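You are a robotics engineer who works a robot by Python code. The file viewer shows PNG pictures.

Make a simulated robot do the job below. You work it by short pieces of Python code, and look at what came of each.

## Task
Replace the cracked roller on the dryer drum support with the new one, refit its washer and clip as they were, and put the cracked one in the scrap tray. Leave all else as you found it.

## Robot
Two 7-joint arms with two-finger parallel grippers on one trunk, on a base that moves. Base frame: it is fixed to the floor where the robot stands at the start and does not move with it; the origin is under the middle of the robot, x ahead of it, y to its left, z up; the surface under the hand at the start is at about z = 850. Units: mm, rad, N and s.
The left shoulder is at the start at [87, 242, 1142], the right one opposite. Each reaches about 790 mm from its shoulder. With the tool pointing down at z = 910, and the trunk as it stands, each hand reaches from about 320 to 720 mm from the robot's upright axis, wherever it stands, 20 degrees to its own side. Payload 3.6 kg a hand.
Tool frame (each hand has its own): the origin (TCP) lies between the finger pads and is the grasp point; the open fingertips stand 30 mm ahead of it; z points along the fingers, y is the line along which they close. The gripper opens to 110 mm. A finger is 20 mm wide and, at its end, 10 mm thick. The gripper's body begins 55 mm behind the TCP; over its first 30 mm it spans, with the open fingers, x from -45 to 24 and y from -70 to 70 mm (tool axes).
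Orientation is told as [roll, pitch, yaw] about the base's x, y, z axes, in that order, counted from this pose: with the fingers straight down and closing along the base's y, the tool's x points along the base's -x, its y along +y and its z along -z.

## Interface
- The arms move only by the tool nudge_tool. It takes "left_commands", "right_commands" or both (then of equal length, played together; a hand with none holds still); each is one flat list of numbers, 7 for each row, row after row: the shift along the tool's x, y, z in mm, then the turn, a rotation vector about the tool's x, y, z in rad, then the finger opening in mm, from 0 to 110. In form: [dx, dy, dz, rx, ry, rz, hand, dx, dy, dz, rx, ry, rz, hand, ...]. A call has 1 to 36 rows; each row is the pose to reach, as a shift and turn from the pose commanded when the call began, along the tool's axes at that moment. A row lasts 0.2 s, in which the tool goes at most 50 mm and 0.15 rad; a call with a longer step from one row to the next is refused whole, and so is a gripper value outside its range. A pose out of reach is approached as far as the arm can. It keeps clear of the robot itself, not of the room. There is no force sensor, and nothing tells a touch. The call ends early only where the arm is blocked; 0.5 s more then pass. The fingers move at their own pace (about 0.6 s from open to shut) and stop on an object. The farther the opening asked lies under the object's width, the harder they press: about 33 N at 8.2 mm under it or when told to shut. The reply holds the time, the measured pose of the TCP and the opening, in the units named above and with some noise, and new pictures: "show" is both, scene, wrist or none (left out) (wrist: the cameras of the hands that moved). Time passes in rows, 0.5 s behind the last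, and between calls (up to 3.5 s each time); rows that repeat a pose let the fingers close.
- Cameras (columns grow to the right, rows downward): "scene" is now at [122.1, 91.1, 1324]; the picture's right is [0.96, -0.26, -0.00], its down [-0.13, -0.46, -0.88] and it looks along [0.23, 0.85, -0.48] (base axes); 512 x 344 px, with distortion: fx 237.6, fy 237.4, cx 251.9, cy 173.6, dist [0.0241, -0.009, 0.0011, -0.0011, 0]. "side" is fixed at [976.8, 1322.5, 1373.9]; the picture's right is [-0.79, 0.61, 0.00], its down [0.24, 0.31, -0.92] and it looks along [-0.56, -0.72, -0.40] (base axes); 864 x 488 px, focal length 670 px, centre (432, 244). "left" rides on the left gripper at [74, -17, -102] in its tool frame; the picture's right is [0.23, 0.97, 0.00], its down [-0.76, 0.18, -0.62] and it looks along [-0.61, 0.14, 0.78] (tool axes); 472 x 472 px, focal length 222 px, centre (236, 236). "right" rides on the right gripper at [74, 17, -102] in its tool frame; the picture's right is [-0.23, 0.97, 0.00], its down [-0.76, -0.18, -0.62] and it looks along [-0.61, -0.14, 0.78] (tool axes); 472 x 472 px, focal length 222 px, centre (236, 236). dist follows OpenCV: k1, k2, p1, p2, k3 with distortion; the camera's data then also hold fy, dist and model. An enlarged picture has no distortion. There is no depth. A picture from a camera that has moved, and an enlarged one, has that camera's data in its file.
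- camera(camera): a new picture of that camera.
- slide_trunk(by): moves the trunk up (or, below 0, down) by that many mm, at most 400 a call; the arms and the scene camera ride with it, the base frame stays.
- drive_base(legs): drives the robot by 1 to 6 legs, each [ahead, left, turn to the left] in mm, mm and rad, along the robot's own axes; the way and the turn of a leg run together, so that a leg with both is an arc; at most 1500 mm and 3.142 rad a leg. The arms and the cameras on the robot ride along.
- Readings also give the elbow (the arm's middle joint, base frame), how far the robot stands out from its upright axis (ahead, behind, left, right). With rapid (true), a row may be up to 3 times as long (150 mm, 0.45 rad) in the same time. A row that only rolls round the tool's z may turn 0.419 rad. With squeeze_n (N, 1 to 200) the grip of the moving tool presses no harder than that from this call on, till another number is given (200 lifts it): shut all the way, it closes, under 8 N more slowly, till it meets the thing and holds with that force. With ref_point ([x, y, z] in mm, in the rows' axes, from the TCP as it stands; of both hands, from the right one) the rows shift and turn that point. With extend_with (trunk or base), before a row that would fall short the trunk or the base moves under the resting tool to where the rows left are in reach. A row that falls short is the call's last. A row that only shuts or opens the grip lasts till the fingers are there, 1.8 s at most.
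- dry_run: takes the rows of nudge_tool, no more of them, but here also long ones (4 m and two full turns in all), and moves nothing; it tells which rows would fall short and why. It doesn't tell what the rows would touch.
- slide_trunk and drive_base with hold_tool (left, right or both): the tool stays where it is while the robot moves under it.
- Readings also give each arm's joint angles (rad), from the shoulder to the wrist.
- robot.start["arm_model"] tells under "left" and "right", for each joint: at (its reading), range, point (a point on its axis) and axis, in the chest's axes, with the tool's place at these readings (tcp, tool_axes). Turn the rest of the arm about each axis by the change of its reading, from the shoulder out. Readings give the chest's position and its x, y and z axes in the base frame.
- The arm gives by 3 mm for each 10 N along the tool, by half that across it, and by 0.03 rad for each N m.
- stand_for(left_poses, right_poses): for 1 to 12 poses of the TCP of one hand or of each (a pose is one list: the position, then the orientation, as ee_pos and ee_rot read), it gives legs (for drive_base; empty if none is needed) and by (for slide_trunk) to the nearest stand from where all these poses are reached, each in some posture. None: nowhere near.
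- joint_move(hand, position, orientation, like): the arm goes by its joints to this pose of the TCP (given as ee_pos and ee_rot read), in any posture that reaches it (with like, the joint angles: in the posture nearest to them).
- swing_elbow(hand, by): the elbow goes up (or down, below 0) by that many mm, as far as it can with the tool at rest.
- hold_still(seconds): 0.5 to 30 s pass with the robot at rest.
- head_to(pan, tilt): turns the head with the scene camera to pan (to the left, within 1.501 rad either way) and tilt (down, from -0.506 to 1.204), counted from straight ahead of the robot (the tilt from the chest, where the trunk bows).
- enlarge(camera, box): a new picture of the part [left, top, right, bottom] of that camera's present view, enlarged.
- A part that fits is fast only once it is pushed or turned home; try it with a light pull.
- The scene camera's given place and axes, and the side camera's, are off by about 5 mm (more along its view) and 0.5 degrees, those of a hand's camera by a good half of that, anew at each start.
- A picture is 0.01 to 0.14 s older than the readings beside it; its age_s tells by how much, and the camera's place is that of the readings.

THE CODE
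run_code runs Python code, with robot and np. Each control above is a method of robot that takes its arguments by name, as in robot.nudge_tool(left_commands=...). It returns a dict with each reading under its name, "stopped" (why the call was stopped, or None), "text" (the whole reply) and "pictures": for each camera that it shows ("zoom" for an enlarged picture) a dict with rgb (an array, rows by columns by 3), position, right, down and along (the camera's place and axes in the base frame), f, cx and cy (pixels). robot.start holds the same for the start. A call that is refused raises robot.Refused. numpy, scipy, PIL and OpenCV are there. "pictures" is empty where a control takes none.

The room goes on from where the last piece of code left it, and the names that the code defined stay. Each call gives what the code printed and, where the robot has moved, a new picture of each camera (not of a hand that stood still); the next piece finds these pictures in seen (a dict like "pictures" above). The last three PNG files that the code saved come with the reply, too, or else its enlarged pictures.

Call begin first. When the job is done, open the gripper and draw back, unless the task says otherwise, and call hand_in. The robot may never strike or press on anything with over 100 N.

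Request:
begin()

```text
The code runs in /workdir/runs/start0.
time_s: 0.0
left_ee_pos: [364.3, 401.7, 1074.4]
left_ee_rot: [0.0, -0.001, 0.0]
left_grip_width: 110.0
left_joint angles: [1.471, 1.464, -0.826, 2.131, 2.861, -2.595, 1.763]
left_elbow: [146.0, 550.6, 1145.9]
right_ee_pos: [473.4, 46.0, 1150.3]
right_ee_rot: [-0.001, 0.0, -0.001]
right_grip_width: 110.1
right_joint angles: [2.307, 0.01, -1.679, 1.255, -1.696, 2.028, -2.581]
right_elbow: [354.4, -214.1, 1301.0]
trunk travel left (down, up): [-259.0, 504.0]
robot x, y, heading: [0.6, -0.1, -0.004]
stands out: [530.0, 272.0, 618.0, 296.0]
chest position: [66.8, 0.8, 1146.4]
chest axes: [[0.9823, 0.0, -0.1872], [0.0, 1.0, -0.0002], [0.1872, 0.0002, 0.9823]]
head pan, tilt: [1.304, 0.501]
at 0 s; pictures: scene, right, left, side
```

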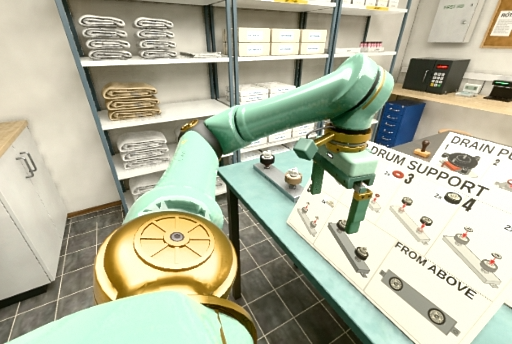

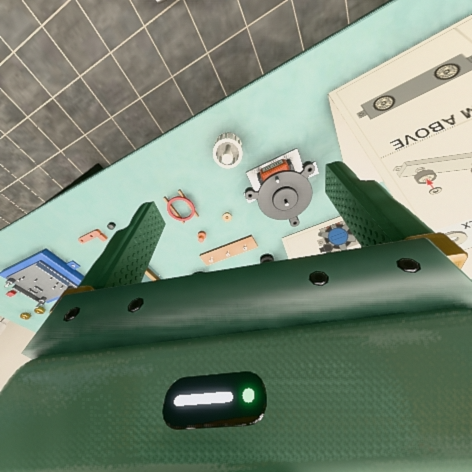

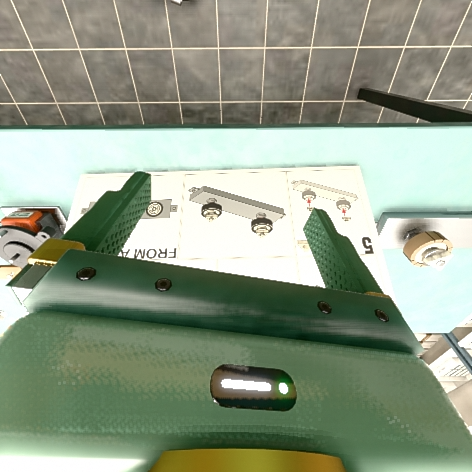

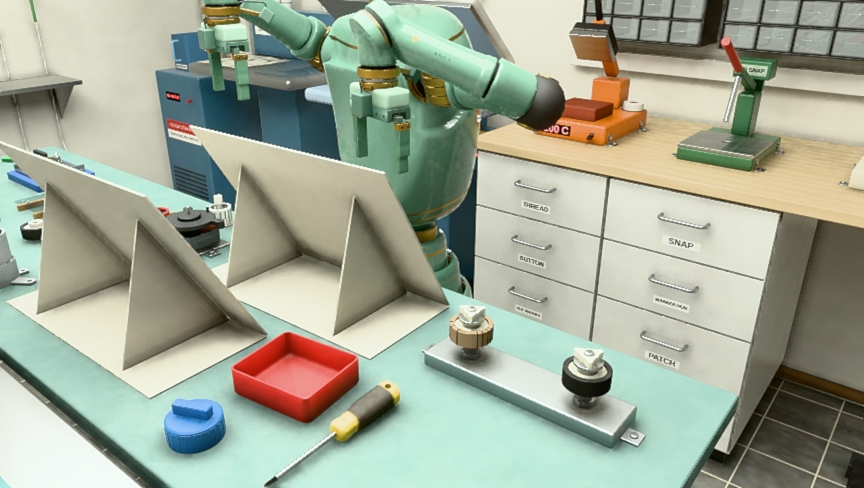

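```python
import json
print({k:(v if k not in('pictures','text') else None) for k,v in robot.start.items()})
from PIL import Image
def save(r,name,key='zoom'):
    Image.fromarray(np.asarray(r['pictures'][key]['rgb']).astype(np.uint8)).save(name)
r=robot.enlarge(camera='scene',box=[280,130,512,344]); save(r,'a.png')
r=robot.enlarge(camera='side',box=[410,280,660,460]); save(r,'b.png')
r=robot.enlarge(camera='side',box=[0,130,250,320]); save(r,'c.png')
print(r['text'])
```

```text
{'stopped': None, 'text': None, 'time_s': 0.0, 'left_ee_pos': [364.3, 401.7, 1074.4], 'left_ee_rot': [0.0, -0.001, 0.0], 'left_grip_width': 110.0, 'left_joint angles': [1.471, 1.464, -0.826, 2.131, 2.861, -2.595, 1.763], 'left_elbow': [146.0, 550.6, 1145.9], 'right_ee_pos': [473.4, 46.0, 1150.3], 'right_ee_rot': [-0.001, 0.0, -0.001], 'right_grip_width': 110.1, 'right_joint angles': [2.307, 0.01, -1.679, 1.255, -1.696, 2.028, -2.581], 'right_elbow': [354.4, -214.1, 1301.0], 'trunk travel left (down, up)': [-259.0, 504.0], 'robot x, y, heading': [0.6, -0.1, -0.004], 'stands out': [530.0, 272.0, 618.0, 296.0], 'chest position': [66.8, 0.8, 1146.4], 'chest axes': [[0.9823, 0.0, -0.1872], [0.0, 1.0, -0.0002], [0.1872, 0.0002, 0.9823]], 'head pan, tilt': [1.304, 0.501], 'pictures': None, 'arm_model': {'left': {'at': [1.47114, 1.46398, -0.82624, 2.13175, 2.8599, -2.59496, 1.76261], 'range': [[-1.15192, 2.96706], [-0.40143, 2.56563], [-2.56563, 2.56563], [0.03491, 2.51327], [-2.86234, 2.86234], [-2.86234, 2.86234], [-3.00197, 3.00197]], 'point': [[19.4, 173.4, 0.2], [19.4, 241.4, 0.2], [29.3, 334.5, -0.7], [75.6, 549.4, 14.6], [147.4, 517.8, 71.1], [268.1, 401.2, 172.0], [278.4, 401.3, 118.0]], 'axis': [[0.0, -1.0, -0.0002], [0.0989, -0.0002, 0.9951], [-0.1061, -0.9943, 0.0103], [0.5978, -0.0721, -0.7984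], [-0.6164, 0.5954, -0.5153], [-0.9289, 0.1652, 0.3314], [-0.1881, -0.0005, 0.9822]], 'slides': [False, False, False, False, False, False, False], 'tcp': [303.8, 401.3, -14.6], 'tool_axes': [[-0.9822, 0.0004, -0.1881], [0.0003, 1.0, 0.0005], [0.1881, 0.0005, -0.9822]]}, 'right': {'at': [2.30715, 0.01117, -1.67848, 1.25507, -1.69576, 2.0272, -2.58204], 'range': [[-1.15192, 2.96706], [-0.40143, 2.56563], [-2.56563, 2.56563], [0.03491, 2.51327], [-2.86234, 2.86234], [-2.86234, 2.86234], [-3.00197, 3.00197]], 'point': [[19.4, -173.9, 0.1], [19.4, -242.0, 0.1], [88.7, -243.0, 63.0], [252.8, -216.5, 207.7], [300.8, -139.0, 239.9], [360.8, 45.3, 267.3], [371.1, 45.3, 213.3]], 'axis': [[0.0, -1.0, -0.0002], [0.672, 0.0002, -0.7405], [0.7405, -0.0113, 0.672], [-0.6672, 0.1073, 0.7371], [0.3064, 0.9415, 0.1402], [-0.3581, 0.7338, -0.5774], [0.1872, 0.0001, -0.9823]], 'slides': [False, False, False, False, False, False, False], 'tcp': [396.4, 45.4, 80.7], 'tool_axes': [[-0.9823, -0.0002, -0.1872], [-0.0003, 1.0, 0.0], [0.1872, 0.0001, -0.9823]]}}}
2.57 times; it has an f, cx and cy of its own
at 0 s; pictures: a.png, b.png, c.png
```

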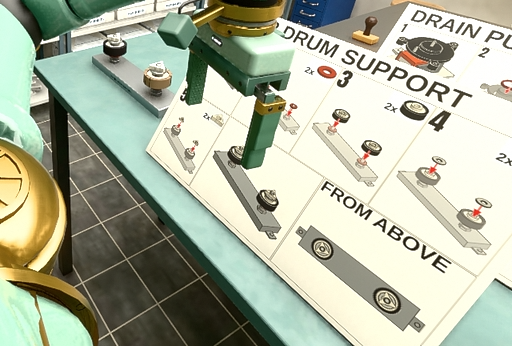

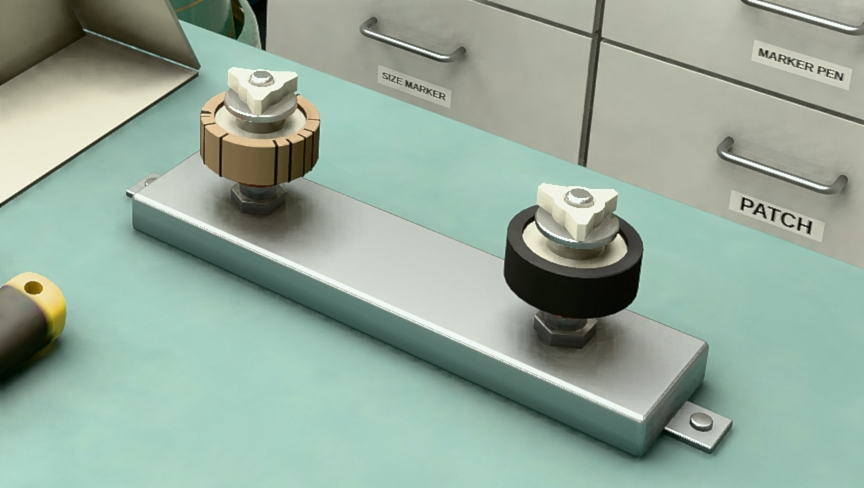

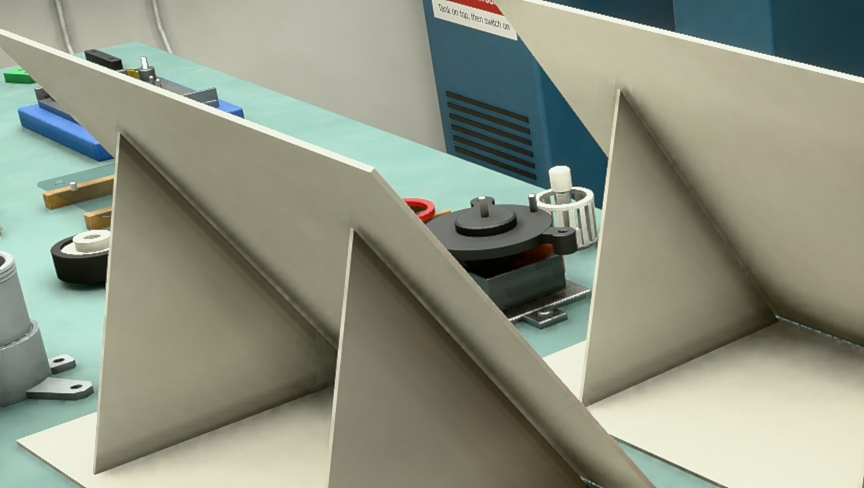

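```python
r=robot.head_to(pan=0.6,tilt=0.6); save(r,'a.png','scene')
r=robot.head_to(pan=-0.1,tilt=0.7); save(r,'b.png','scene'); 
r=robot.head_to(pan=-0.8,tilt=0.6); save(r,'c.png','scene')
print(r['text'])
print({k:v for k,v in r['pictures']['scene'].items() if k!='rgb'})
```

```text
time_s: 4.4
left_ee_pos: [364.2, 401.9, 1074.5]
left_ee_rot: [0.0, -0.001, 0.0]
left_grip_width: 110.0
left_joint angles: [1.471, 1.464, -0.827, 2.131, 2.862, -2.597, 1.763]
left_elbow: [146.0, 550.6, 1145.9]
right_ee_pos: [473.6, 46.1, 1150.3]
right_ee_rot: [-0.001, 0.002, -0.001]
right_grip_width: 110.1
right_joint angles: [2.307, 0.01, -1.679, 1.253, -1.695, 2.028, -2.583]
right_elbow: [357.4, -216.6, 1302.1]
trunk travel left (down, up): [-259.0, 504.0]
robot x, y, heading: [0.6, -0.1, -0.004]
stands out: [530.0, 272.0, 618.0, 296.0]
chest position: [66.8, 0.8, 1146.4]
chest axes: [[0.9823, 0.0, -0.1872], [0.0, 1.0, -0.0002], [0.1872, 0.0002, 0.9823]]
head pan, tilt: [-0.798, 0.599]
{'position': array([ 161.1,  -65.1, 1314.9]), 'right': array([-7.160e-01, -6.981e-01,  5.000e-04]), 'down': array([-0.3939,  0.4034, -0.8259]), 'along': array([ 0.5764, -0.5915, -0.5638]), 'f': 237.6, 'cx': 251.9, 'cy': 173.6, 'fy': 237.4, 'dist': array([ 0.0241, -0.009 ,  0.0011, -0.0011,  0.    ]), 'model': 'radial', 'age_s': 0.025}
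at 4 s; pictures: scene, side, a.png, b.png, c.png
```

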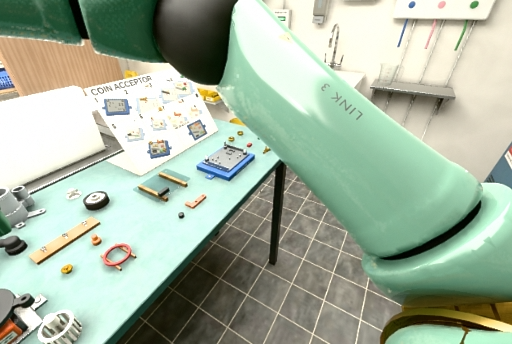

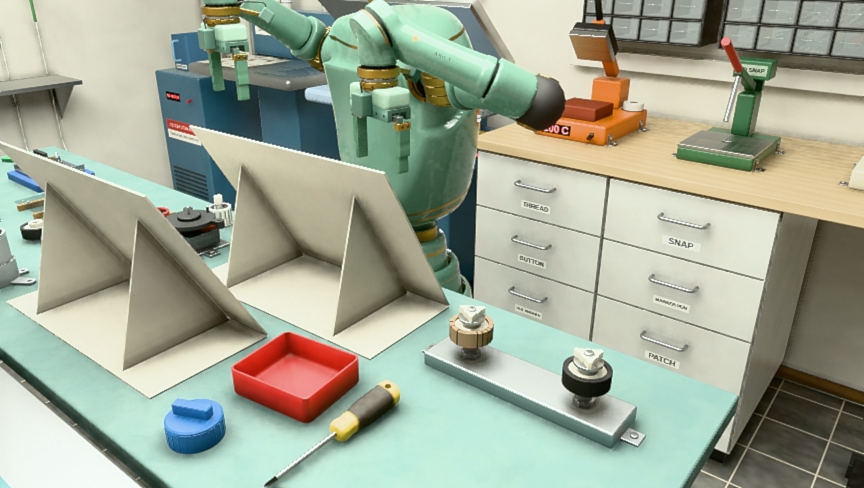

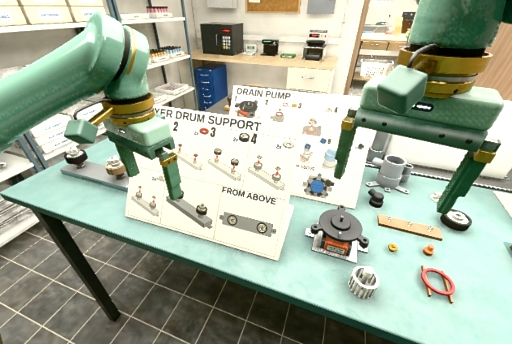

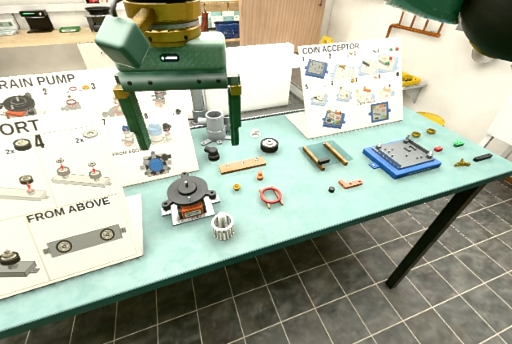

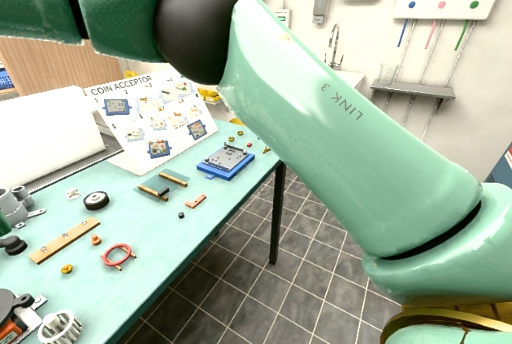

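```python
from scipy.spatial.transform import Rotation as Rot
import cv2
R0=np.diag([-1.,1.,-1.])
def Rof(rpy): return Rot.from_euler('xyz',rpy).as_matrix()@R0
def rpyof(R): return Rot.from_matrix(R@R0.T).as_euler('xyz')
def ray(p,u,v):
    x=(u-p['cx'])/p['f']; y=(v-p['cy'])/p.get('fy',p['f'])
    if p.get('dist') is not None and np.any(p['dist']):
        q=cv2.undistortPoints(np.array([[[x,y]]],float),np.eye(3),np.array(p['dist']))[0,0]; x,y=q
    d=np.array(p['right'])*x+np.array(p['down'])*y+np.array(p['along'])
    return np.array(p['position'],float),d/np.linalg.norm(d)
def atz(p,u,v,z):
    o,d=ray(p,u,v); return o+d*(z-o[2])/d[2]
def proj(p,X):
    d=np.array(X,float)-p['position']; z=d@p['along']
    x=d@p['right']/z; y=d@p['down']/z
    if p.get('dist') is not None and np.any(p['dist']):
        k1,k2,p1,p2,k3=p['dist']; r2=x*x+y*y; s=1+k1*r2+k2*r2*r2+k3*r2**3
        x,y=x*s+2*p1*x*y+p2*(r2+2*x*x), y*s+p1*(r2+2*y*y)+2*p2*x*y
    return np.array([p['cx']+p['f']*x,p['cy']+p.get('fy',p['f'])*y])
def tri(*obs):
    A=np.zeros((3,3));b=np.zeros(3);rs=[]
    for p,u,v in obs:
        o,d=ray(p,u,v);M=np.eye(3)-np.outer(d,d);A+=M;b+=M@o;rs.append((o,M))
    X=np.linalg.solve(A,b)
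    return X,[float(np.linalg.norm(M@(X-o))) for o,M in rs]
np.set_printoptions(precision=3,suppress=True)
def zoom(cam,box,name):
    r=robot.enlarge(camera=cam,box=[int(round(x)) for x in box]); save(r,name); return r['pictures']['zoom']
r=robot.head_to(pan=0.6,tilt=0.6); S1=r['pictures']['scene']
z1=zoom('scene',[110,90,330,265],'a.png')
z2=zoom('scene',[350,150,512,280],'b.png')
z3=zoom('scene',[40,120,160,210],'c.png')
side=seen['side']
print(atz(S1,456,222,860))
```

```text
[ 838.161 -135.466  860.   ]
at 6 s; pictures: scene, side, a.png, b.png, c.png
```

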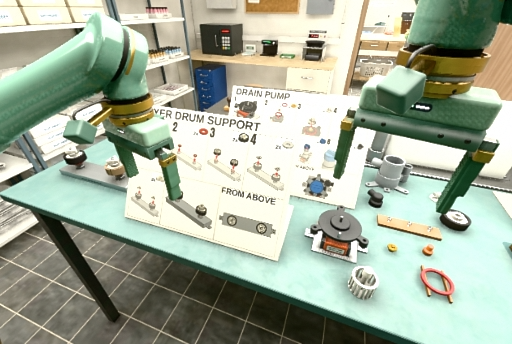

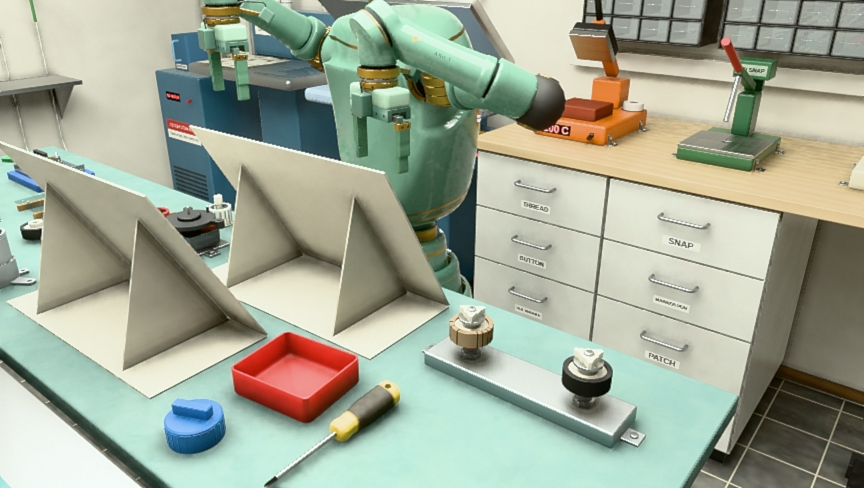

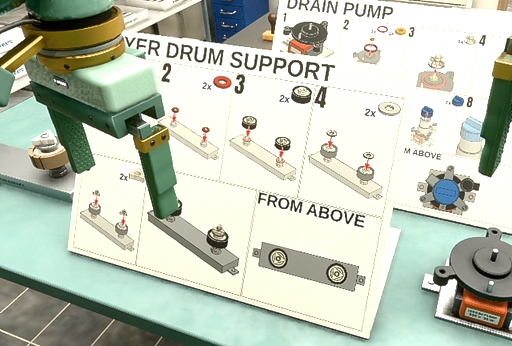

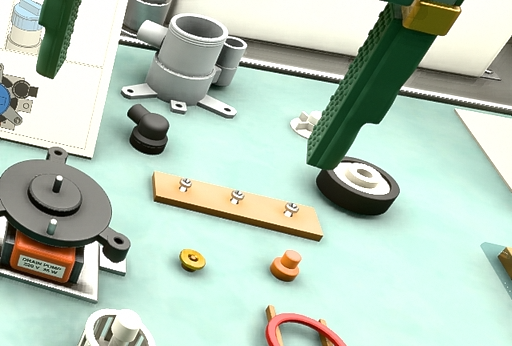

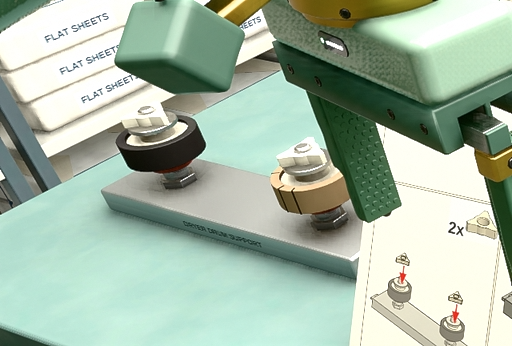

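```python
zs=zoom('side',[410,280,660,460],'a.png')
print('tan',tri((zs,261,76),(z3,303,147)))
print('black',tri((zs,578,193),(z3,147,110)))
for n,(u,v) in dict(tray1=(289,333),tray2=(358,358),tray3=(305,398),tray4=(232,366)).items(): print(n,atz(side,u,v,880))
for n,(u,v) in dict(corner=(739,396),edge=(449,291),e2=(680,487),bA=(449,304),bB=(371,358),bC=(268,335),bD=(151,397),sd1=(390,392),sd2=(268,485),cap=(195,435)).items(): print(n,atz(side,u,v,850))
print('board top',tri((side,385,173),(S1,152,106)))
print('board top2',tri((side,191,126),(S1,292,119)))
for n,(u,v) in dict(bl=(125,216),br=(277,261),edge1=(3,195),edge2=(405,343)).items(): print(n,atz(S1,u,v,850))
zn=zoom('side',[0,200,70,260],'b.png')
```

```text
tan (array([454.057, 743.486, 945.774]), [4.91064861658233, 4.9106486165824235])
black (array([412.909, 905.891, 946.215]), [5.460348973506188, 5.460348973506217])
tray1 [632.883 550.141 880.   ]
tray2 [589.822 664.547 880.   ]
tray3 [687.048 699.536 880.   ]
tray4 [729.528 579.761 880.   ]
corner [ 225.759 1001.283  850.   ]
edge [335.939 545.05  850.   ]
e2 [ 427.322 1047.887  850.   ]
bA [364.837 580.485 850.   ]
bB [551.846 635.833 850.   ]
bC [639.416 489.188 850.   ]
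bD [824.811 538.234 850.   ]
sd1 [576.05  718.078 850.   ]
sd2 [773.888 774.727 850.   ]
cap [806.642 646.204 850.   ]
board top (array([ 521.251,  616.835, 1110.605]), [12.337956125424212, 12.337956125424377])
board top2 (array([ 633.482,  259.061, 1121.036]), [1.1443587499329, 1.1443587499326306])
bl [370.096 606.085 850.   ]
br [478.882 192.239 850.   ]
edge1 [218.108 992.194 850.   ]
edge2 [462.645 -63.317 850.   ]
at 6 s; pictures: a.png, b.png
```

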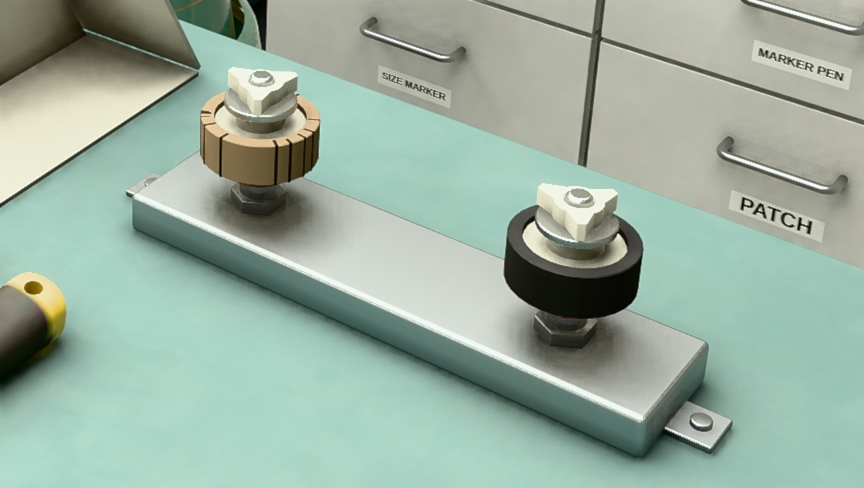

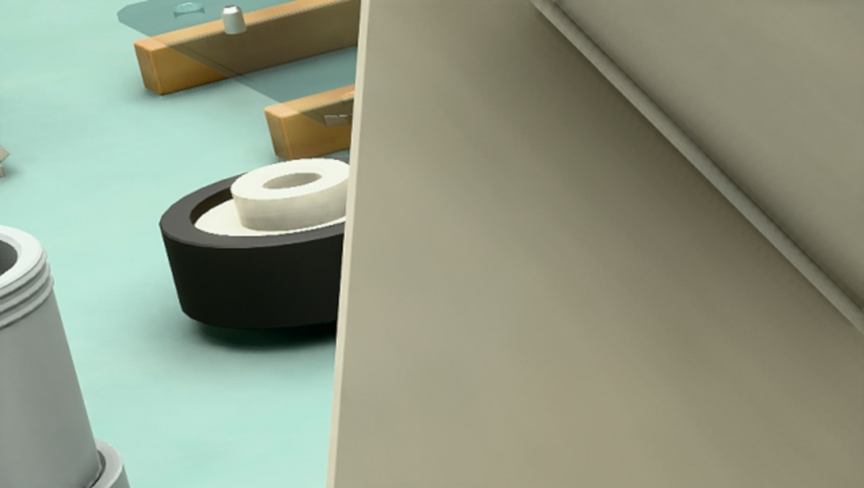

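```python
ST={'r':None}
GR={'left':110.,'right':110.}
def upd(r):
    if 'left_ee_pos' in r: ST['r']=r
    return r
upd(robot.hold_still(seconds=0.5))
def pose(h):
    r=ST['r']; return np.array(r[h+'_ee_pos'],float),Rof(r[h+'_ee_rot'])
def rows_to(h,P,R=None,g=None,step=30.,rstep=0.12,hold=0,start=None):
    p0,Rc=pose(h) if start is None else start
    if R is None: R=Rc
    if g is None: g=GR[h]
    d=Rc.T@(np.array(P,float)-p0); rv=Rot.from_matrix(Rc.T@R).as_rotvec()
    n=int(max(1,np.ceil(np.linalg.norm(d)/step),np.ceil(np.linalg.norm(rv)/rstep)))
    rows=[list(d*k/n)+list(rv*k/n)+[g] for k in range(1,n+1)]
    rows+= [rows[-1]]*hold
    return rows
def flat(rows): return [float(x) for r in rows for x in r]
def status(h):
    r=ST['r']; print(h,r[h+'_ee_pos'],r[h+'_ee_rot'],'grip',r[h+'_grip_width'],'t',r['time_s'],'stopped',r.get('stopped'))
def send(h,rows,show=None,**kw):
    a={h+'_commands':flat(rows)}
    if show: a['show']=show
    r=upd(robot.nudge_tool(**a,**kw)); GR[h]=rows[-1][6]
    if r['stopped']: print('STOPPED',r['stopped'])
    return r
def move(h,P,R=None,g=None,step=30.,rstep=0.12,hold=0,show=None,quiet=False,**kw):
    rows=rows_to(h,P,R,g,step,rstep,hold)
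    assert len(rows)<=36,len(rows)
    r=send(h,rows,show,**kw)
    if not quiet: status(h)
    return r
def dry(h,P,R=None):
    rows=rows_to(h,P,R,None,45,0.14)
    r=robot.dry_run(**{h+'_commands':flat(rows)}); print(r['text']); return r
def grip(h,g,**kw):
    r=send(h,[[0,0,0,0,0,0,g]]*2,**kw); status(h); return r
p,R=pose('left')
move('left',p+[0,60,170])
r=upd(robot.head_to(pan=0.75,tilt=0.55)); S2=r['pictures']['scene']
zoom('scene',[150,110,350,280],'a.png')
r=upd(robot.head_to(pan=1.5,tilt=0.9)); S3=r['pictures']['scene']; save(r,'b.png','scene')
print(r['text'])
```

```text
left [363.9, 414.8, 1109.6] [0.0, -0.001, 0.0] grip 110.0 t 8.5 stopped None
time_s: 11.1
left_ee_pos: [364.6, 414.1, 1109.6]
left_ee_rot: [0.0, -0.001, 0.0]
left_grip_width: 110.0
left_joint angles: [2.873, 1.436, -2.234, 2.049, 2.85, -2.454, 1.569]
left_elbow: [129.9, 548.7, 1196.1]
right_ee_pos: [473.1, 45.9, 1150.0]
right_ee_rot: [-0.001, 0.002, -0.001]
right_grip_width: 110.1
right_joint angles: [2.29, 0.01, -1.676, 1.257, -1.709, 2.026, -2.58]
right_elbow: [357.6, -215.3, 1306.4]
trunk travel left (down, up): [-263.0, 500.0]
robot x, y, heading: [0.6, -0.1, -0.004]
stands out: [530.0, 272.0, 616.0, 296.0]
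chest position: [66.2, 0.5, 1149.3]
chest axes: [[0.9831, 0.0, -0.183], [0.0, 1.0, -0.0002], [0.183, 0.0002, 0.9831]]
head pan, tilt: [1.499, 0.901]
at 11 s; pictures: scene, left, side, a.png, b.png
```

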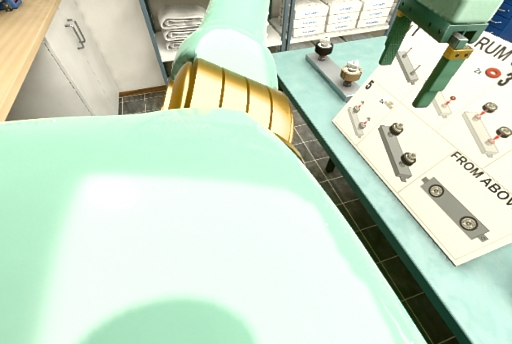

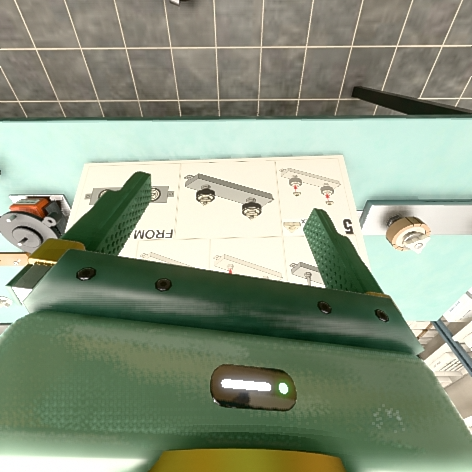

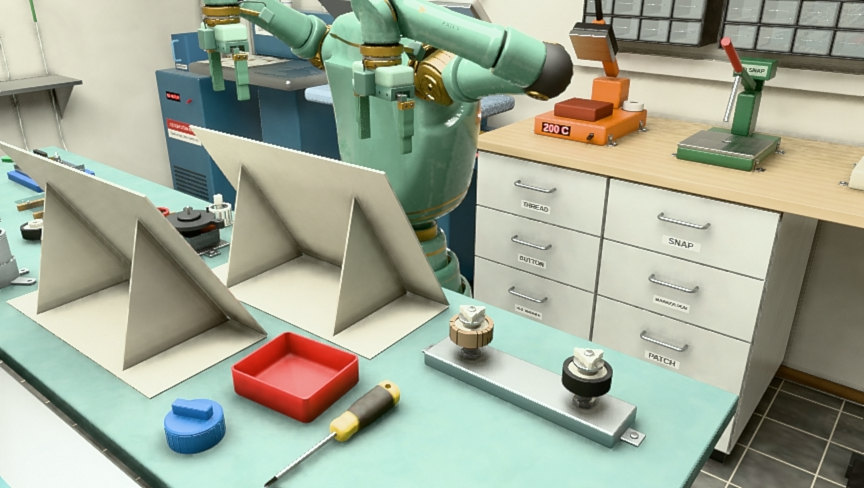

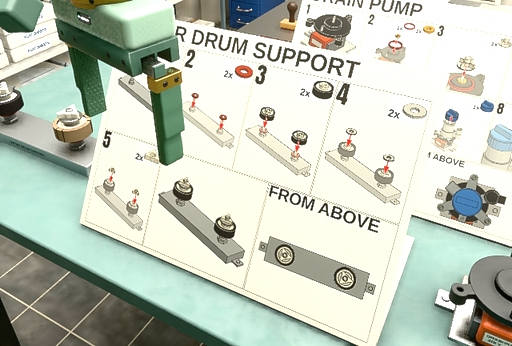

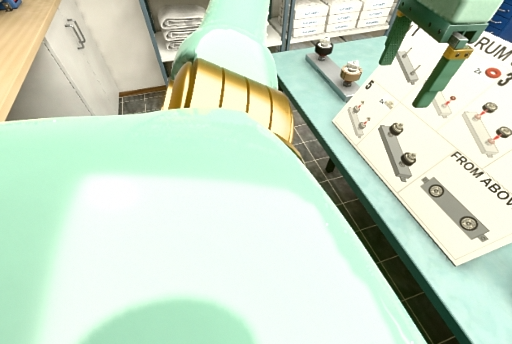

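```python
print(atz(side,728,455,0),atz(side,480,148,900),atz(side,864,222,900),atz(side,782,375,0))
print(atz(S3,120,112,0),atz(S3,160,88,0))
print(atz(robot.start['pictures']['scene'],67,217,0),atz(robot.start['pictures']['scene'],45,293,0),atz(robot.start['pictures']['scene'],0,312,0))
r=upd(robot.head_to(pan=0.9,tilt=0.6)); S2=r['pictures']['scene']
print(proj(S2,[410,560,900]))
u,v=proj(S2,[410,560,910])
zoom('scene',[u-42,v-35,u+42,v+25],'a.png')
zoom('left',[270,150,370,250],'b.png')
zoom('left',[360,180,460,280],'c.png')
p,R=pose('left')
dry('left',p+[0,60,130])
```

```text
[-692.399  614.317    0.   ] [-185.126   35.16   900.   ] [-412.939  886.321  900.   ] [-1229.435   508.44      0.   ]
[-915.417 1861.725    0.   ] [-634.002 2215.338    0.   ]
[-981.005 2093.919    0.   ] [-828.944 1313.753    0.   ] [-1016.065  1246.628     0.   ]
[216.969 186.951]
left hand would fall short: row 1, 2, 3, 4 (row 1: joint 1, 5 at its end (1 is at the shoulder); short by 29.0 mm and 0.0 rad; another posture of the arm reaches the last pose; with extend_with the robot looks for a place from which the rows are in reach)
at 12 s; pictures: scene, side, a.png, b.png, c.png
```

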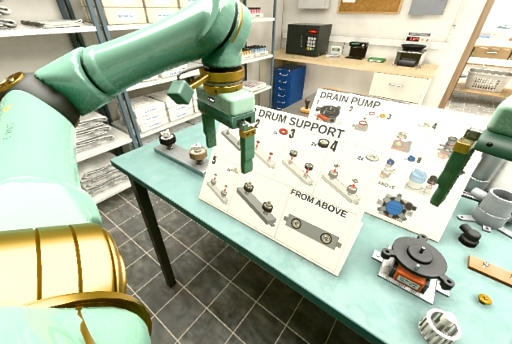

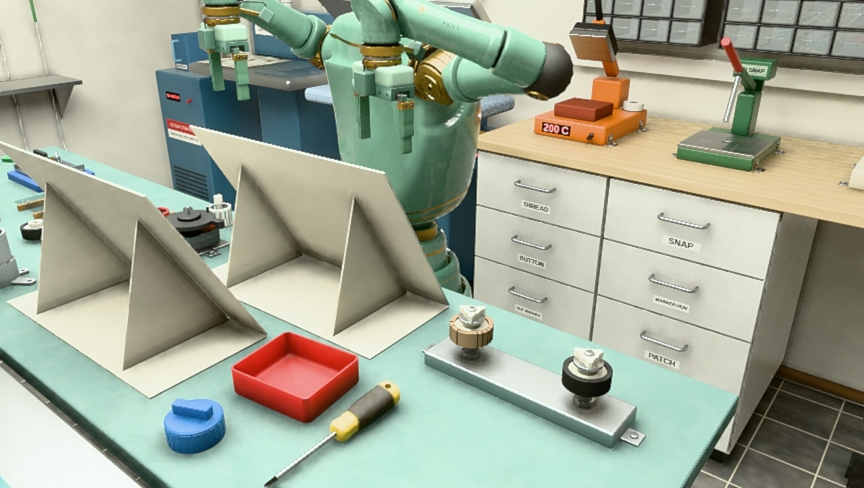

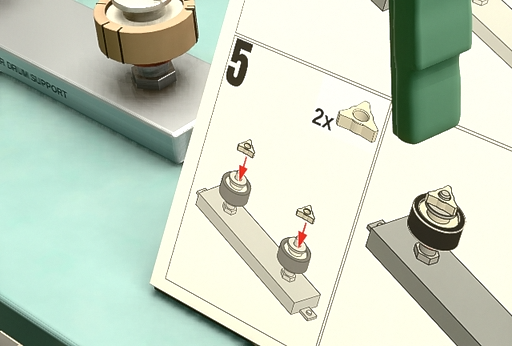

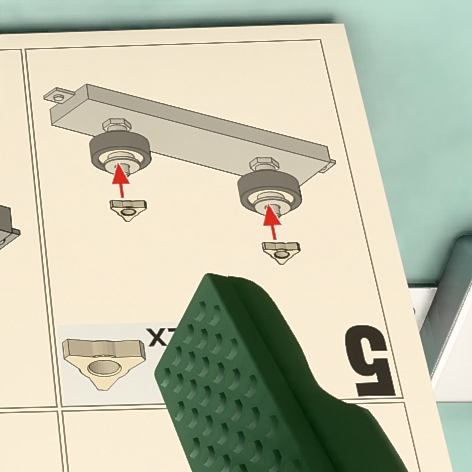

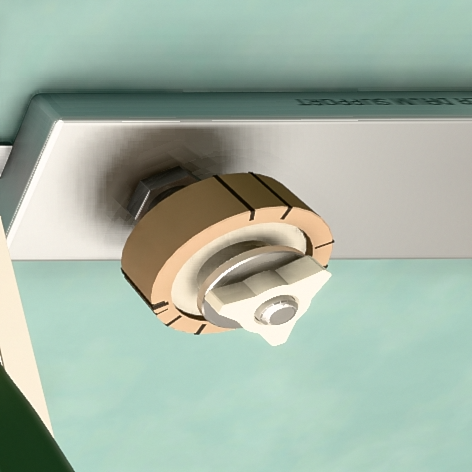

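```python
from scipy.optimize import least_squares
AM=robot.start['arm_model']
def fk(h,q,full=False):
    m=AM[h]; T=np.eye(4); pts=[]
    for i in range(7):
        a=np.array(m['axis'][i]);a=a/np.linalg.norm(a);p=np.array(m['point'][i])
        pts.append(T[:3,:3]@p+T[:3,3])
        Rm=Rot.from_rotvec(a*(q[i]-m['at'][i])).as_matrix()
        Ti=np.eye(4);Ti[:3,:3]=Rm;Ti[:3,3]=p-Rm@p;T=T@Ti
    P=T[:3,:3]@np.array(m['tcp'])+T[:3,3]; R=T[:3,:3]@np.array(m['tool_axes']).T
    return (P,R,np.array(pts)) if full else (P,R)
def chest():
    r=ST['r']; return np.array(r['chest position']),np.array(r['chest axes']).T
def fkw(h,q,ch=None):
    c,C=ch or chest(); P,R,pts=fk(h,q,True); return c+C@P,C@R,pts@C.T+c
def iks(h,P,R,ch=None,n=40,seed=0):
    c,C=ch or chest(); Pc=C.T@(np.array(P)-c); Rc=C.T@R
    rg=np.array(AM[h]['range']); rng=np.random.default_rng(seed); out=[]
    mid=rg.mean(1); hw=(rg[:,1]-rg[:,0])/2
    def f(q):
        p,r=fk(h,q); return np.r_[(p-Pc),300*Rot.from_matrix(r@Rc.T).as_rotvec(),1.0*((q-mid)/hw)**3]
    for k in range(n):
        s=least_squares(f,rng.uniform(rg[:,0],rg[:,1]),bounds=(rg[:,0],rg[:,1]),max_nfev=60)
        if np.linalg.norm(s.fun[:6])<1 and not any(np.linalg.norm(s.x-o)<0.3 for o in out): out.append(s.x)
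    return out
for h in('left','right'):
    print(fkw(h,ST['r'][h+'_joint angles'])[0],ST['r'][h+'_ee_pos'])
r=upd(robot.slide_trunk(by=130)); print(r['text'])
TH=np.radians(13.3); NN=np.array([np.cos(TH),np.sin(TH),0]); TT=np.array([-np.sin(TH),np.cos(TH),0])
def W(n,t,z): return NN*n+TT*t+[0,0,z]
def B(X): return np.array([X@NN,X@TT,X[2]])
```

```text
[ 364.286  414.041 1109.992] [364.6, 414.1, 1109.6]
[ 472.207   46.115 1149.633] [473.1, 45.9, 1150.0]
time_s: 14.6
left_ee_pos: [365.4, 414.5, 1239.2]
left_ee_rot: [0.001, -0.002, -0.001]
left_grip_width: 110.0
left_joint angles: [2.231, 1.372, -1.723, 1.93, 2.794, -2.471, 1.559]
left_elbow: [127.3, 540.3, 1323.8]
right_ee_pos: [472.6, 45.3, 1278.4]
right_ee_rot: [-0.001, 0.004, 0.003]
right_grip_width: 110.1
right_joint angles: [2.224, -0.066, -1.838, 1.058, -1.576, 1.976, -2.735]
right_elbow: [311.4, -191.0, 1440.3]
trunk travel left (down, up): [-393.0, 370.0]
robot x, y, heading: [0.6, -0.1, -0.004]
stands out: [529.0, 272.0, 608.0, 298.0]
chest position: [28.7, -0.1, 1278.8]
chest axes: [[0.9969, -0.0001, -0.0782], [0.0, 1.0, -0.0004], [0.0782, 0.0004, 0.9969]]
head pan, tilt: [0.901, 0.6]
at 15 s; pictures: scene, right, left, side
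```

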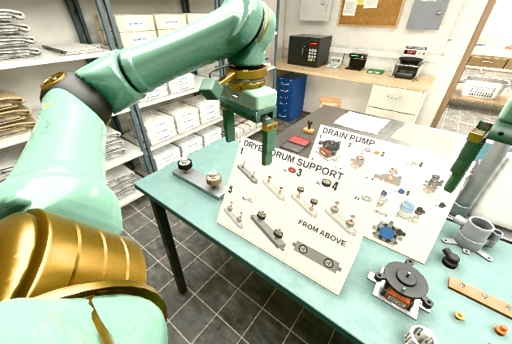

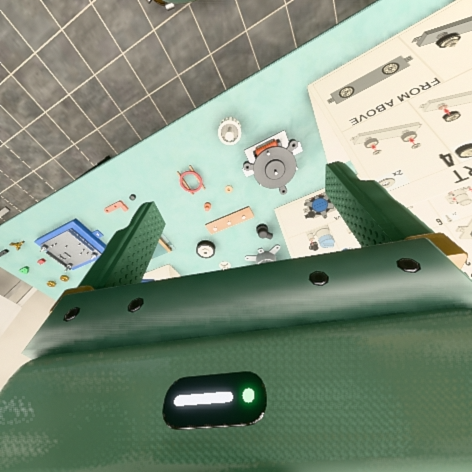

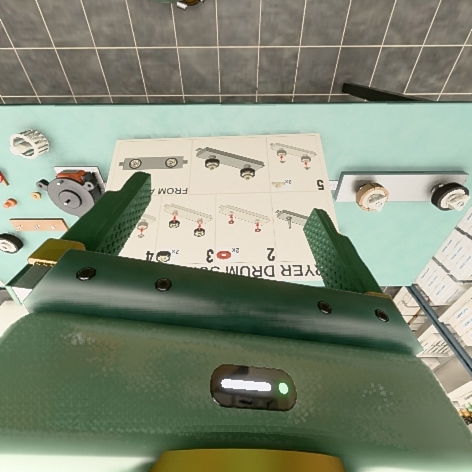

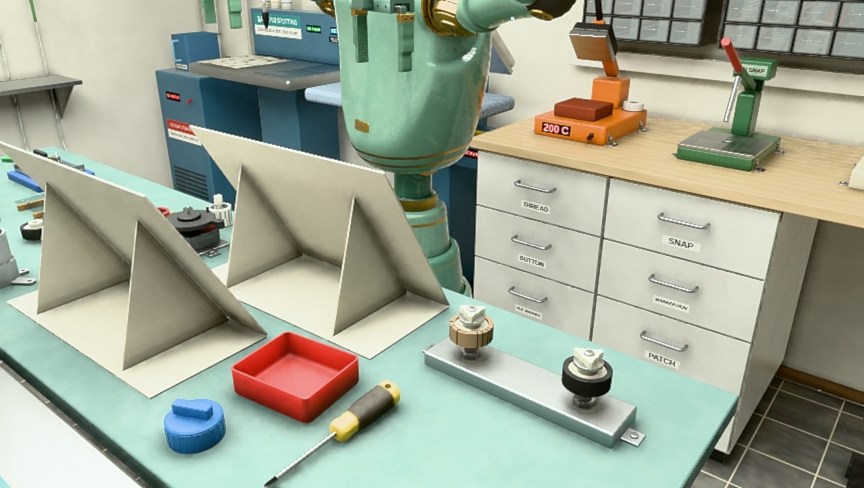

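```python
ch0=(np.array([66.8,0,1146.4]),np.array([[0.9823,0,-0.1872],[0,1,0],[0.1872,0,0.9823]]).T)
def margin(h,q):
    rg=np.array(AM[h]['range']); return np.min(np.minimum(q-rg[:,0],rg[:,1]-q))
for P,yaw in [([520,190,935],0),([520,190,935],-0.8),([520,190,935],0.8),([690,40,900],-0.3)]:
    print(P,yaw)
    for q in iks('left',P,Rof([0,0,yaw]),ch0,n=14):
        print('  ',q,round(margin('left',q),2),fkw('left',q,ch0)[2][3])
print('right')
for q in iks('right',[660,-240,880],Rof([0,0,0]),ch0,n=14):
    print('  ',q,round(margin('right',q),2),fkw('right',q,ch0)[2][3])
print(tri((seen['right'],206,249),(S1,457,217),(zn,292,180)))
```

```text
[520, 190, 935] 0
   [-0.987  2.557  0.955  1.714 -1.661  1.367 -2.565] 0.01 [ 344.668  393.612 1232.964]
   [ 1.957  0.666 -1.901  1.713 -1.921  1.607 -2.613] 0.39 [ 344.951  412.57  1185.587]
   [-1.02   2.539  1.004  1.713  2.237 -1.41   1.377] 0.03 [ 344.904  397.859 1224.613]
[520, 190, 935] -0.8
   [-1.007  2.546  0.985  1.713 -1.69   1.393  2.916] 0.02 [ 344.8    396.259 1227.929]
   [ 1.668  0.696 -1.504  1.713 -2.267  1.937  2.727] 0.28 [ 343.121  419.194 1121.775]
   [ 1.561  0.684 -1.356  1.712  2.13  -2.068  0.904] 0.73 [ 341.879  416.569 1098.099]
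   [-1.022  2.539  1.007  1.713  2.237 -1.412  0.578] 0.03 [ 344.933  398.042 1224.171]
[520, 190, 935] 0.8
   [-1.005  2.547  0.982  1.713  2.245 -1.391  2.165] 0.02 [ 344.83   395.971 1228.36 ]
   [-0.992  2.555  0.962  1.714 -1.668  1.374 -1.765] 0.01 [ 344.691  394.272 1231.772]
   [ 1.894  0.681 -1.813  1.713 -1.996  1.68  -1.838] 0.75 [ 344.74   415.816 1171.317]
[690, 40, 900] -0.3
right
   [ 1.289 -0.132  0.344  0.762  1.934  2.286  2.17 ] 0.27 [ 375.303 -210.663 1026.795]
   [ 1.806 -0.326  2.076  0.761 -1.528 -1.515  0.078] 0.08 [ 389.939 -166.09  1143.221]
   [ 1.624  0.362 -1.547  0.762 -2.186  1.762  2.999] 0.0 [ 385.362 -325.318 1102.983]
   [ 1.47   0.326 -1.101  0.762  1.764 -1.98   1.011] 0.73 [ 381.01  -317.187 1068.92 ]
   [ 1.761 -0.346  1.939  0.762  0.831  1.577  2.295] 0.06 [ 388.65  -161.679 1133.219]
(array([ 830.841, -131.322,  878.525]), [11.293876585261076, 2.3021714171202063, 9.937535363283144])
at 15 s; pictures: none, as the robot has not moved
```

```python
def base(): return np.array(ST['r']['robot x, y, heading'])
def drive_to(n,t,hd=None):
    hd=TH if hd is None else hd
    b=base(); X=W(n,t,0)[:2]; d=X-b[:2]; c,s=np.cos(b[2]),np.sin(b[2])
    legs=[]
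    dh=hd-b[2]
    if abs(dh)>0.02:
        legs.append([0,0,float(dh)]); c,s=np.cos(hd),np.sin(hd)
    legs.append([float(c*d[0]+s*d[1]),float(-s*d[0]+c*d[1]),0.])
    r=upd(robot.drive_base(legs=legs)); print(r['text']); return r
print(B(np.array([832,-132,878])))
Rw=Rof([0,0,TH])
print(robot.stand_for(right_poses=[[832,-132,885,0,0,TH],[832,-132,1000,0,0,TH]])['text'])
r=drive_to(120,-90)
r=upd(robot.head_to(pan=-0.3,tilt=0.6))
```

```text
[ 779.318 -319.861  878.   ]
legs: [[300.0, 0.0, 0.0]]
by: -100.0
time_s: 17.8
left_ee_pos: [395.3, 429.5, 1238.7]
left_ee_rot: [-0.001, -0.003, 0.236]
left_grip_width: 110.0
left_joint angles: [2.231, 1.368, -1.724, 1.927, 2.796, -2.473, 1.56]
left_elbow: [133.3, 496.9, 1323.9]
right_ee_pos: [586.7, 95.7, 1280.3]
right_ee_rot: [-0.001, 0.001, 0.238]
right_grip_width: 110.1
right_joint angles: [2.225, -0.065, -1.836, 1.058, -1.576, 1.976, -2.733]
right_elbow: [483.6, -175.4, 1442.4]
trunk travel left (down, up): [-393.0, 370.0]
robot x, y, heading: [136.7, -58.8, 0.238]
stands out: [529.0, 294.0, 607.0, 299.0]
chest position: [165.0, -52.7, 1279.9]
chest axes: [[0.9694, 0.2329, -0.0781], [-0.2336, 0.9723, 0.0001], [0.0759, 0.0181, 0.9969]]
head pan, tilt: [0.901, 0.6]
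at 20 s; pictures: scene, right, left, side
```

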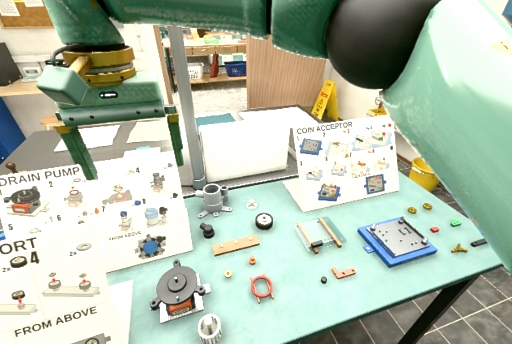

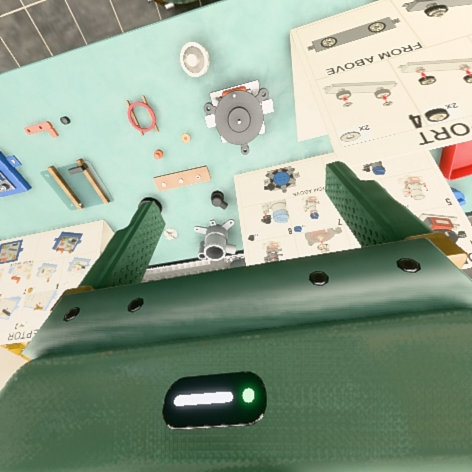

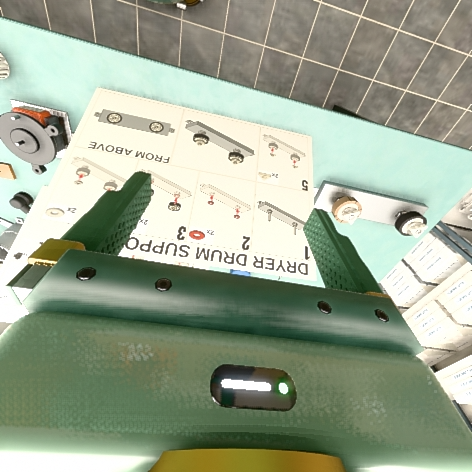

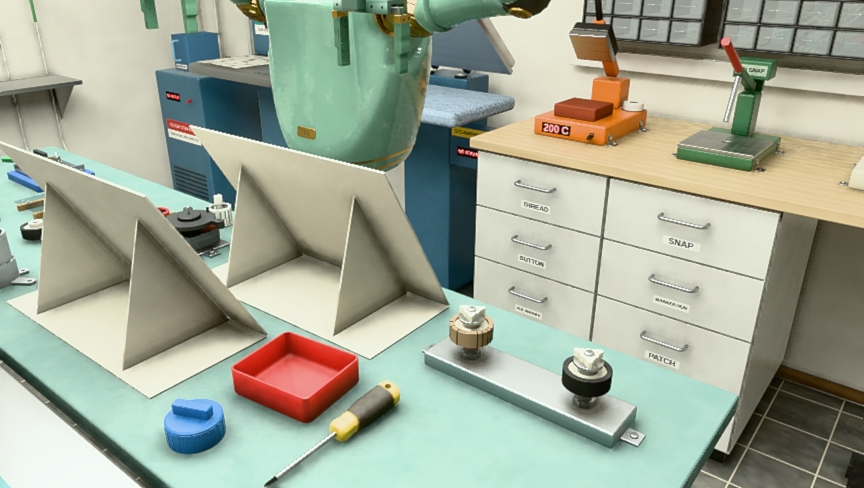

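```python
S4=seen['scene']
print(tri((S4,264,218),(S1,457,217)))
def mv(h,P,R=None,**kw):
    r=move(h,P,R,**kw); e=np.linalg.norm(pose(h)[0]-np.array(P))
    if e>3: print('SHORT by',round(e,1)); print(r['text'][:600])
    return r
dry('right',W(700,-320,1220),Rof([0,0,TH]))
mv('right',W(700,-320,1220),Rof([0,0,TH]))
r=upd(robot.slide_trunk(by=-150)); print(r['text'])
```

```text
(array([ 848.637, -132.538,  869.948]), [1.8809034442473846, 1.8809034442474484])
right hand would fall short: row 6, 7 (row 6: joint 7 at its end (1 is at the shoulder); short by 33.0 mm and 0.017 rad; another posture of the arm reaches the last pose; with extend_with the robot looks for a place from which the rows are in reach)
right [705.8, -80.6, 1237.1] [0.002, -0.005, 0.231] grip 110.1 t 21.6 stopped None
SHORT by 87.0
time_s: 21.6
left_ee_pos: [395.5, 430.1, 1239.3]
left_ee_rot: [-0.001, -0.003, 0.236]
left_grip_width: 110.0
left_joint angles: [2.231, 1.368, -1.724, 1.927, 2.796, -2.473, 1.56]
left_elbow: [133.3, 496.9, 1323.9]
right_ee_pos: [705.8, -80.6, 1237.1]
right_ee_rot: [0.002, -0.005, 0.231]
right_grip_width: 110.1
right_joint angles: [2.166, 0.363, -1.99, 1.199, -1.653, 1.888, -3.011]
right_elbow: [522.4, -304.7, 1418.0]
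right hand out of reach, approached as far as the arm can: row 8 (row 8: joint 7 at its end (1 is at the shoulder); short by 4.0 mm and 0.0 rad)
right joints allow a turn about th
time_s: 24.0
left_ee_pos: [396.7, 428.9, 1089.7]
left_ee_rot: [-0.001, -0.005, 0.236]
left_grip_width: 110.0
left_joint angles: [2.923, 1.457, -2.257, 2.073, 2.852, -2.464, 1.587]
left_elbow: [135.7, 504.6, 1172.9]
right_ee_pos: [706.3, -81.7, 1090.0]
right_ee_rot: [0.001, 0.0, 0.229]
right_grip_width: 110.1
right_joint angles: [2.316, 0.478, -1.918, 1.447, -1.695, 1.894, -2.861]
right_elbow: [556.7, -328.6, 1269.3]
trunk travel left (down, up): [-243.0, 520.0]
robot x, y, heading: [136.4, -58.8, 0.238]
stands out: [602.0, 294.0, 617.0, 436.0]
chest position: [207.6, -42.8, 1132.1]
chest axes: [[0.9525, 0.229, -0.201], [-0.2338, 0.9723, 0.0], [0.1954, 0.047, 0.9796]]
head pan, tilt: [-0.298, 0.6]
at 24 s; pictures: scene, right, left, side
```

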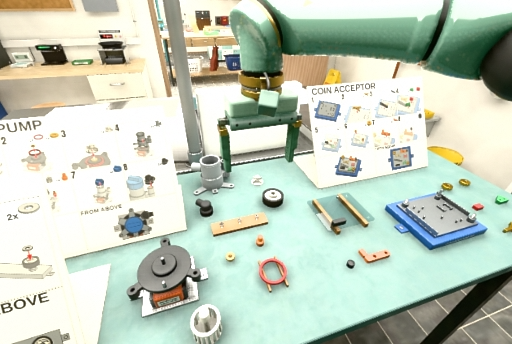

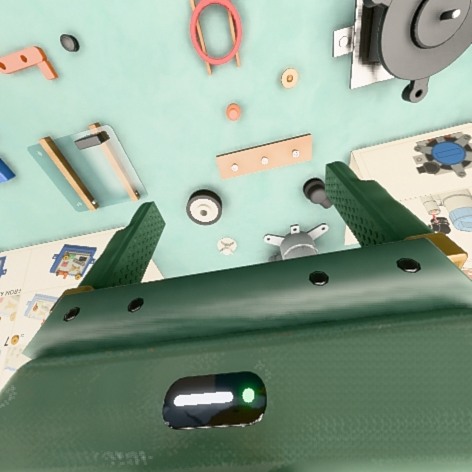

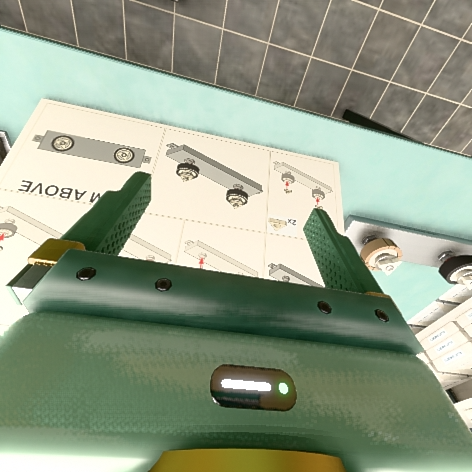

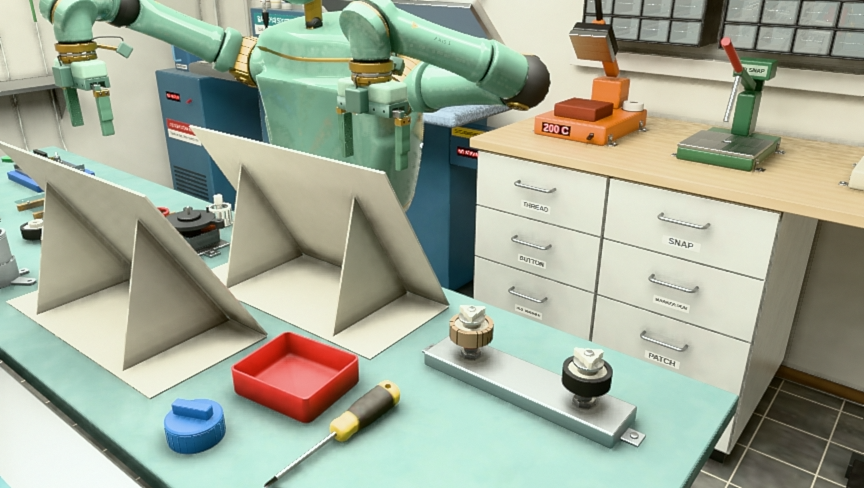

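```python
A1=zoom('right',[165,165,245,245],'a.png')
print(ST['r']['right_ee_pos'], atz(seen['right'],204,209,880))
Rr=Rof([0,0,TH-0.6])
dry('right',[830,-130,990],Rr)
mv('right',[760,-100,1060],Rr)
mv('right',[835,-130,990],Rr)
print(ST['r']['right_joint angles'])
```

```text
[706.3, -81.7, 1090.0] [ 822.035 -133.287  880.   ]
every row is in reach
right [759.8, -99.8, 1058.9] [-0.003, 0.001, -0.373] grip 110.1 t 25.6 stopped None
right [836.4, -128.1, 990.4] [0.005, -0.002, -0.366] grip 110.1 t 26.9 stopped None
[2.023, 0.344, -1.993, 0.82, -1.728, 1.798, -2.691]
at 27 s; pictures: scene, right, side, a.png
```

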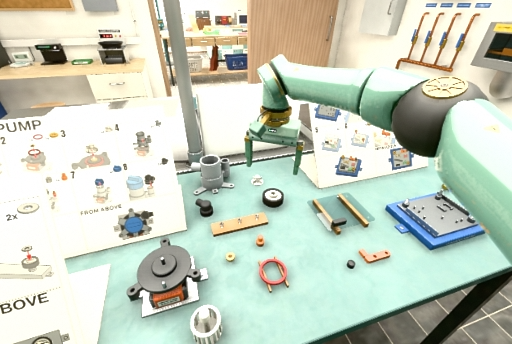

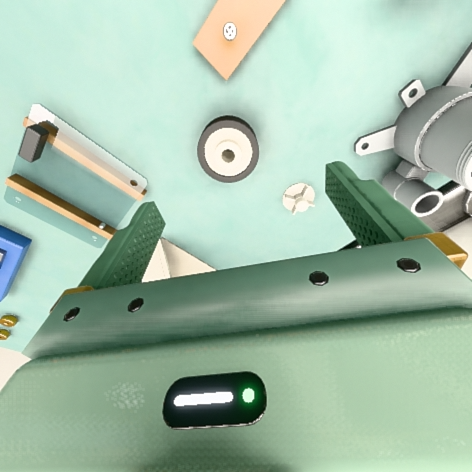

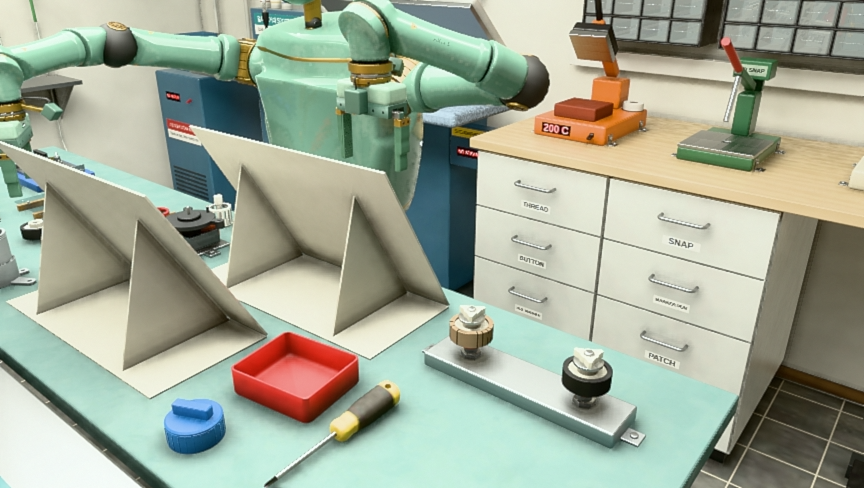

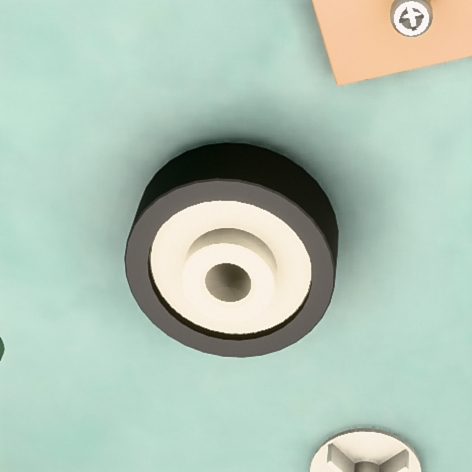

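```python
A2=zoom('right',[188,110,268,190],'a.png')
A3=zoom('scene',[230,165,316,223],'b.png')
A4=zoom('side',[0,160,144,260],'c.png')
```

```text
at 27 s; pictures: a.png, b.png, c.png
```

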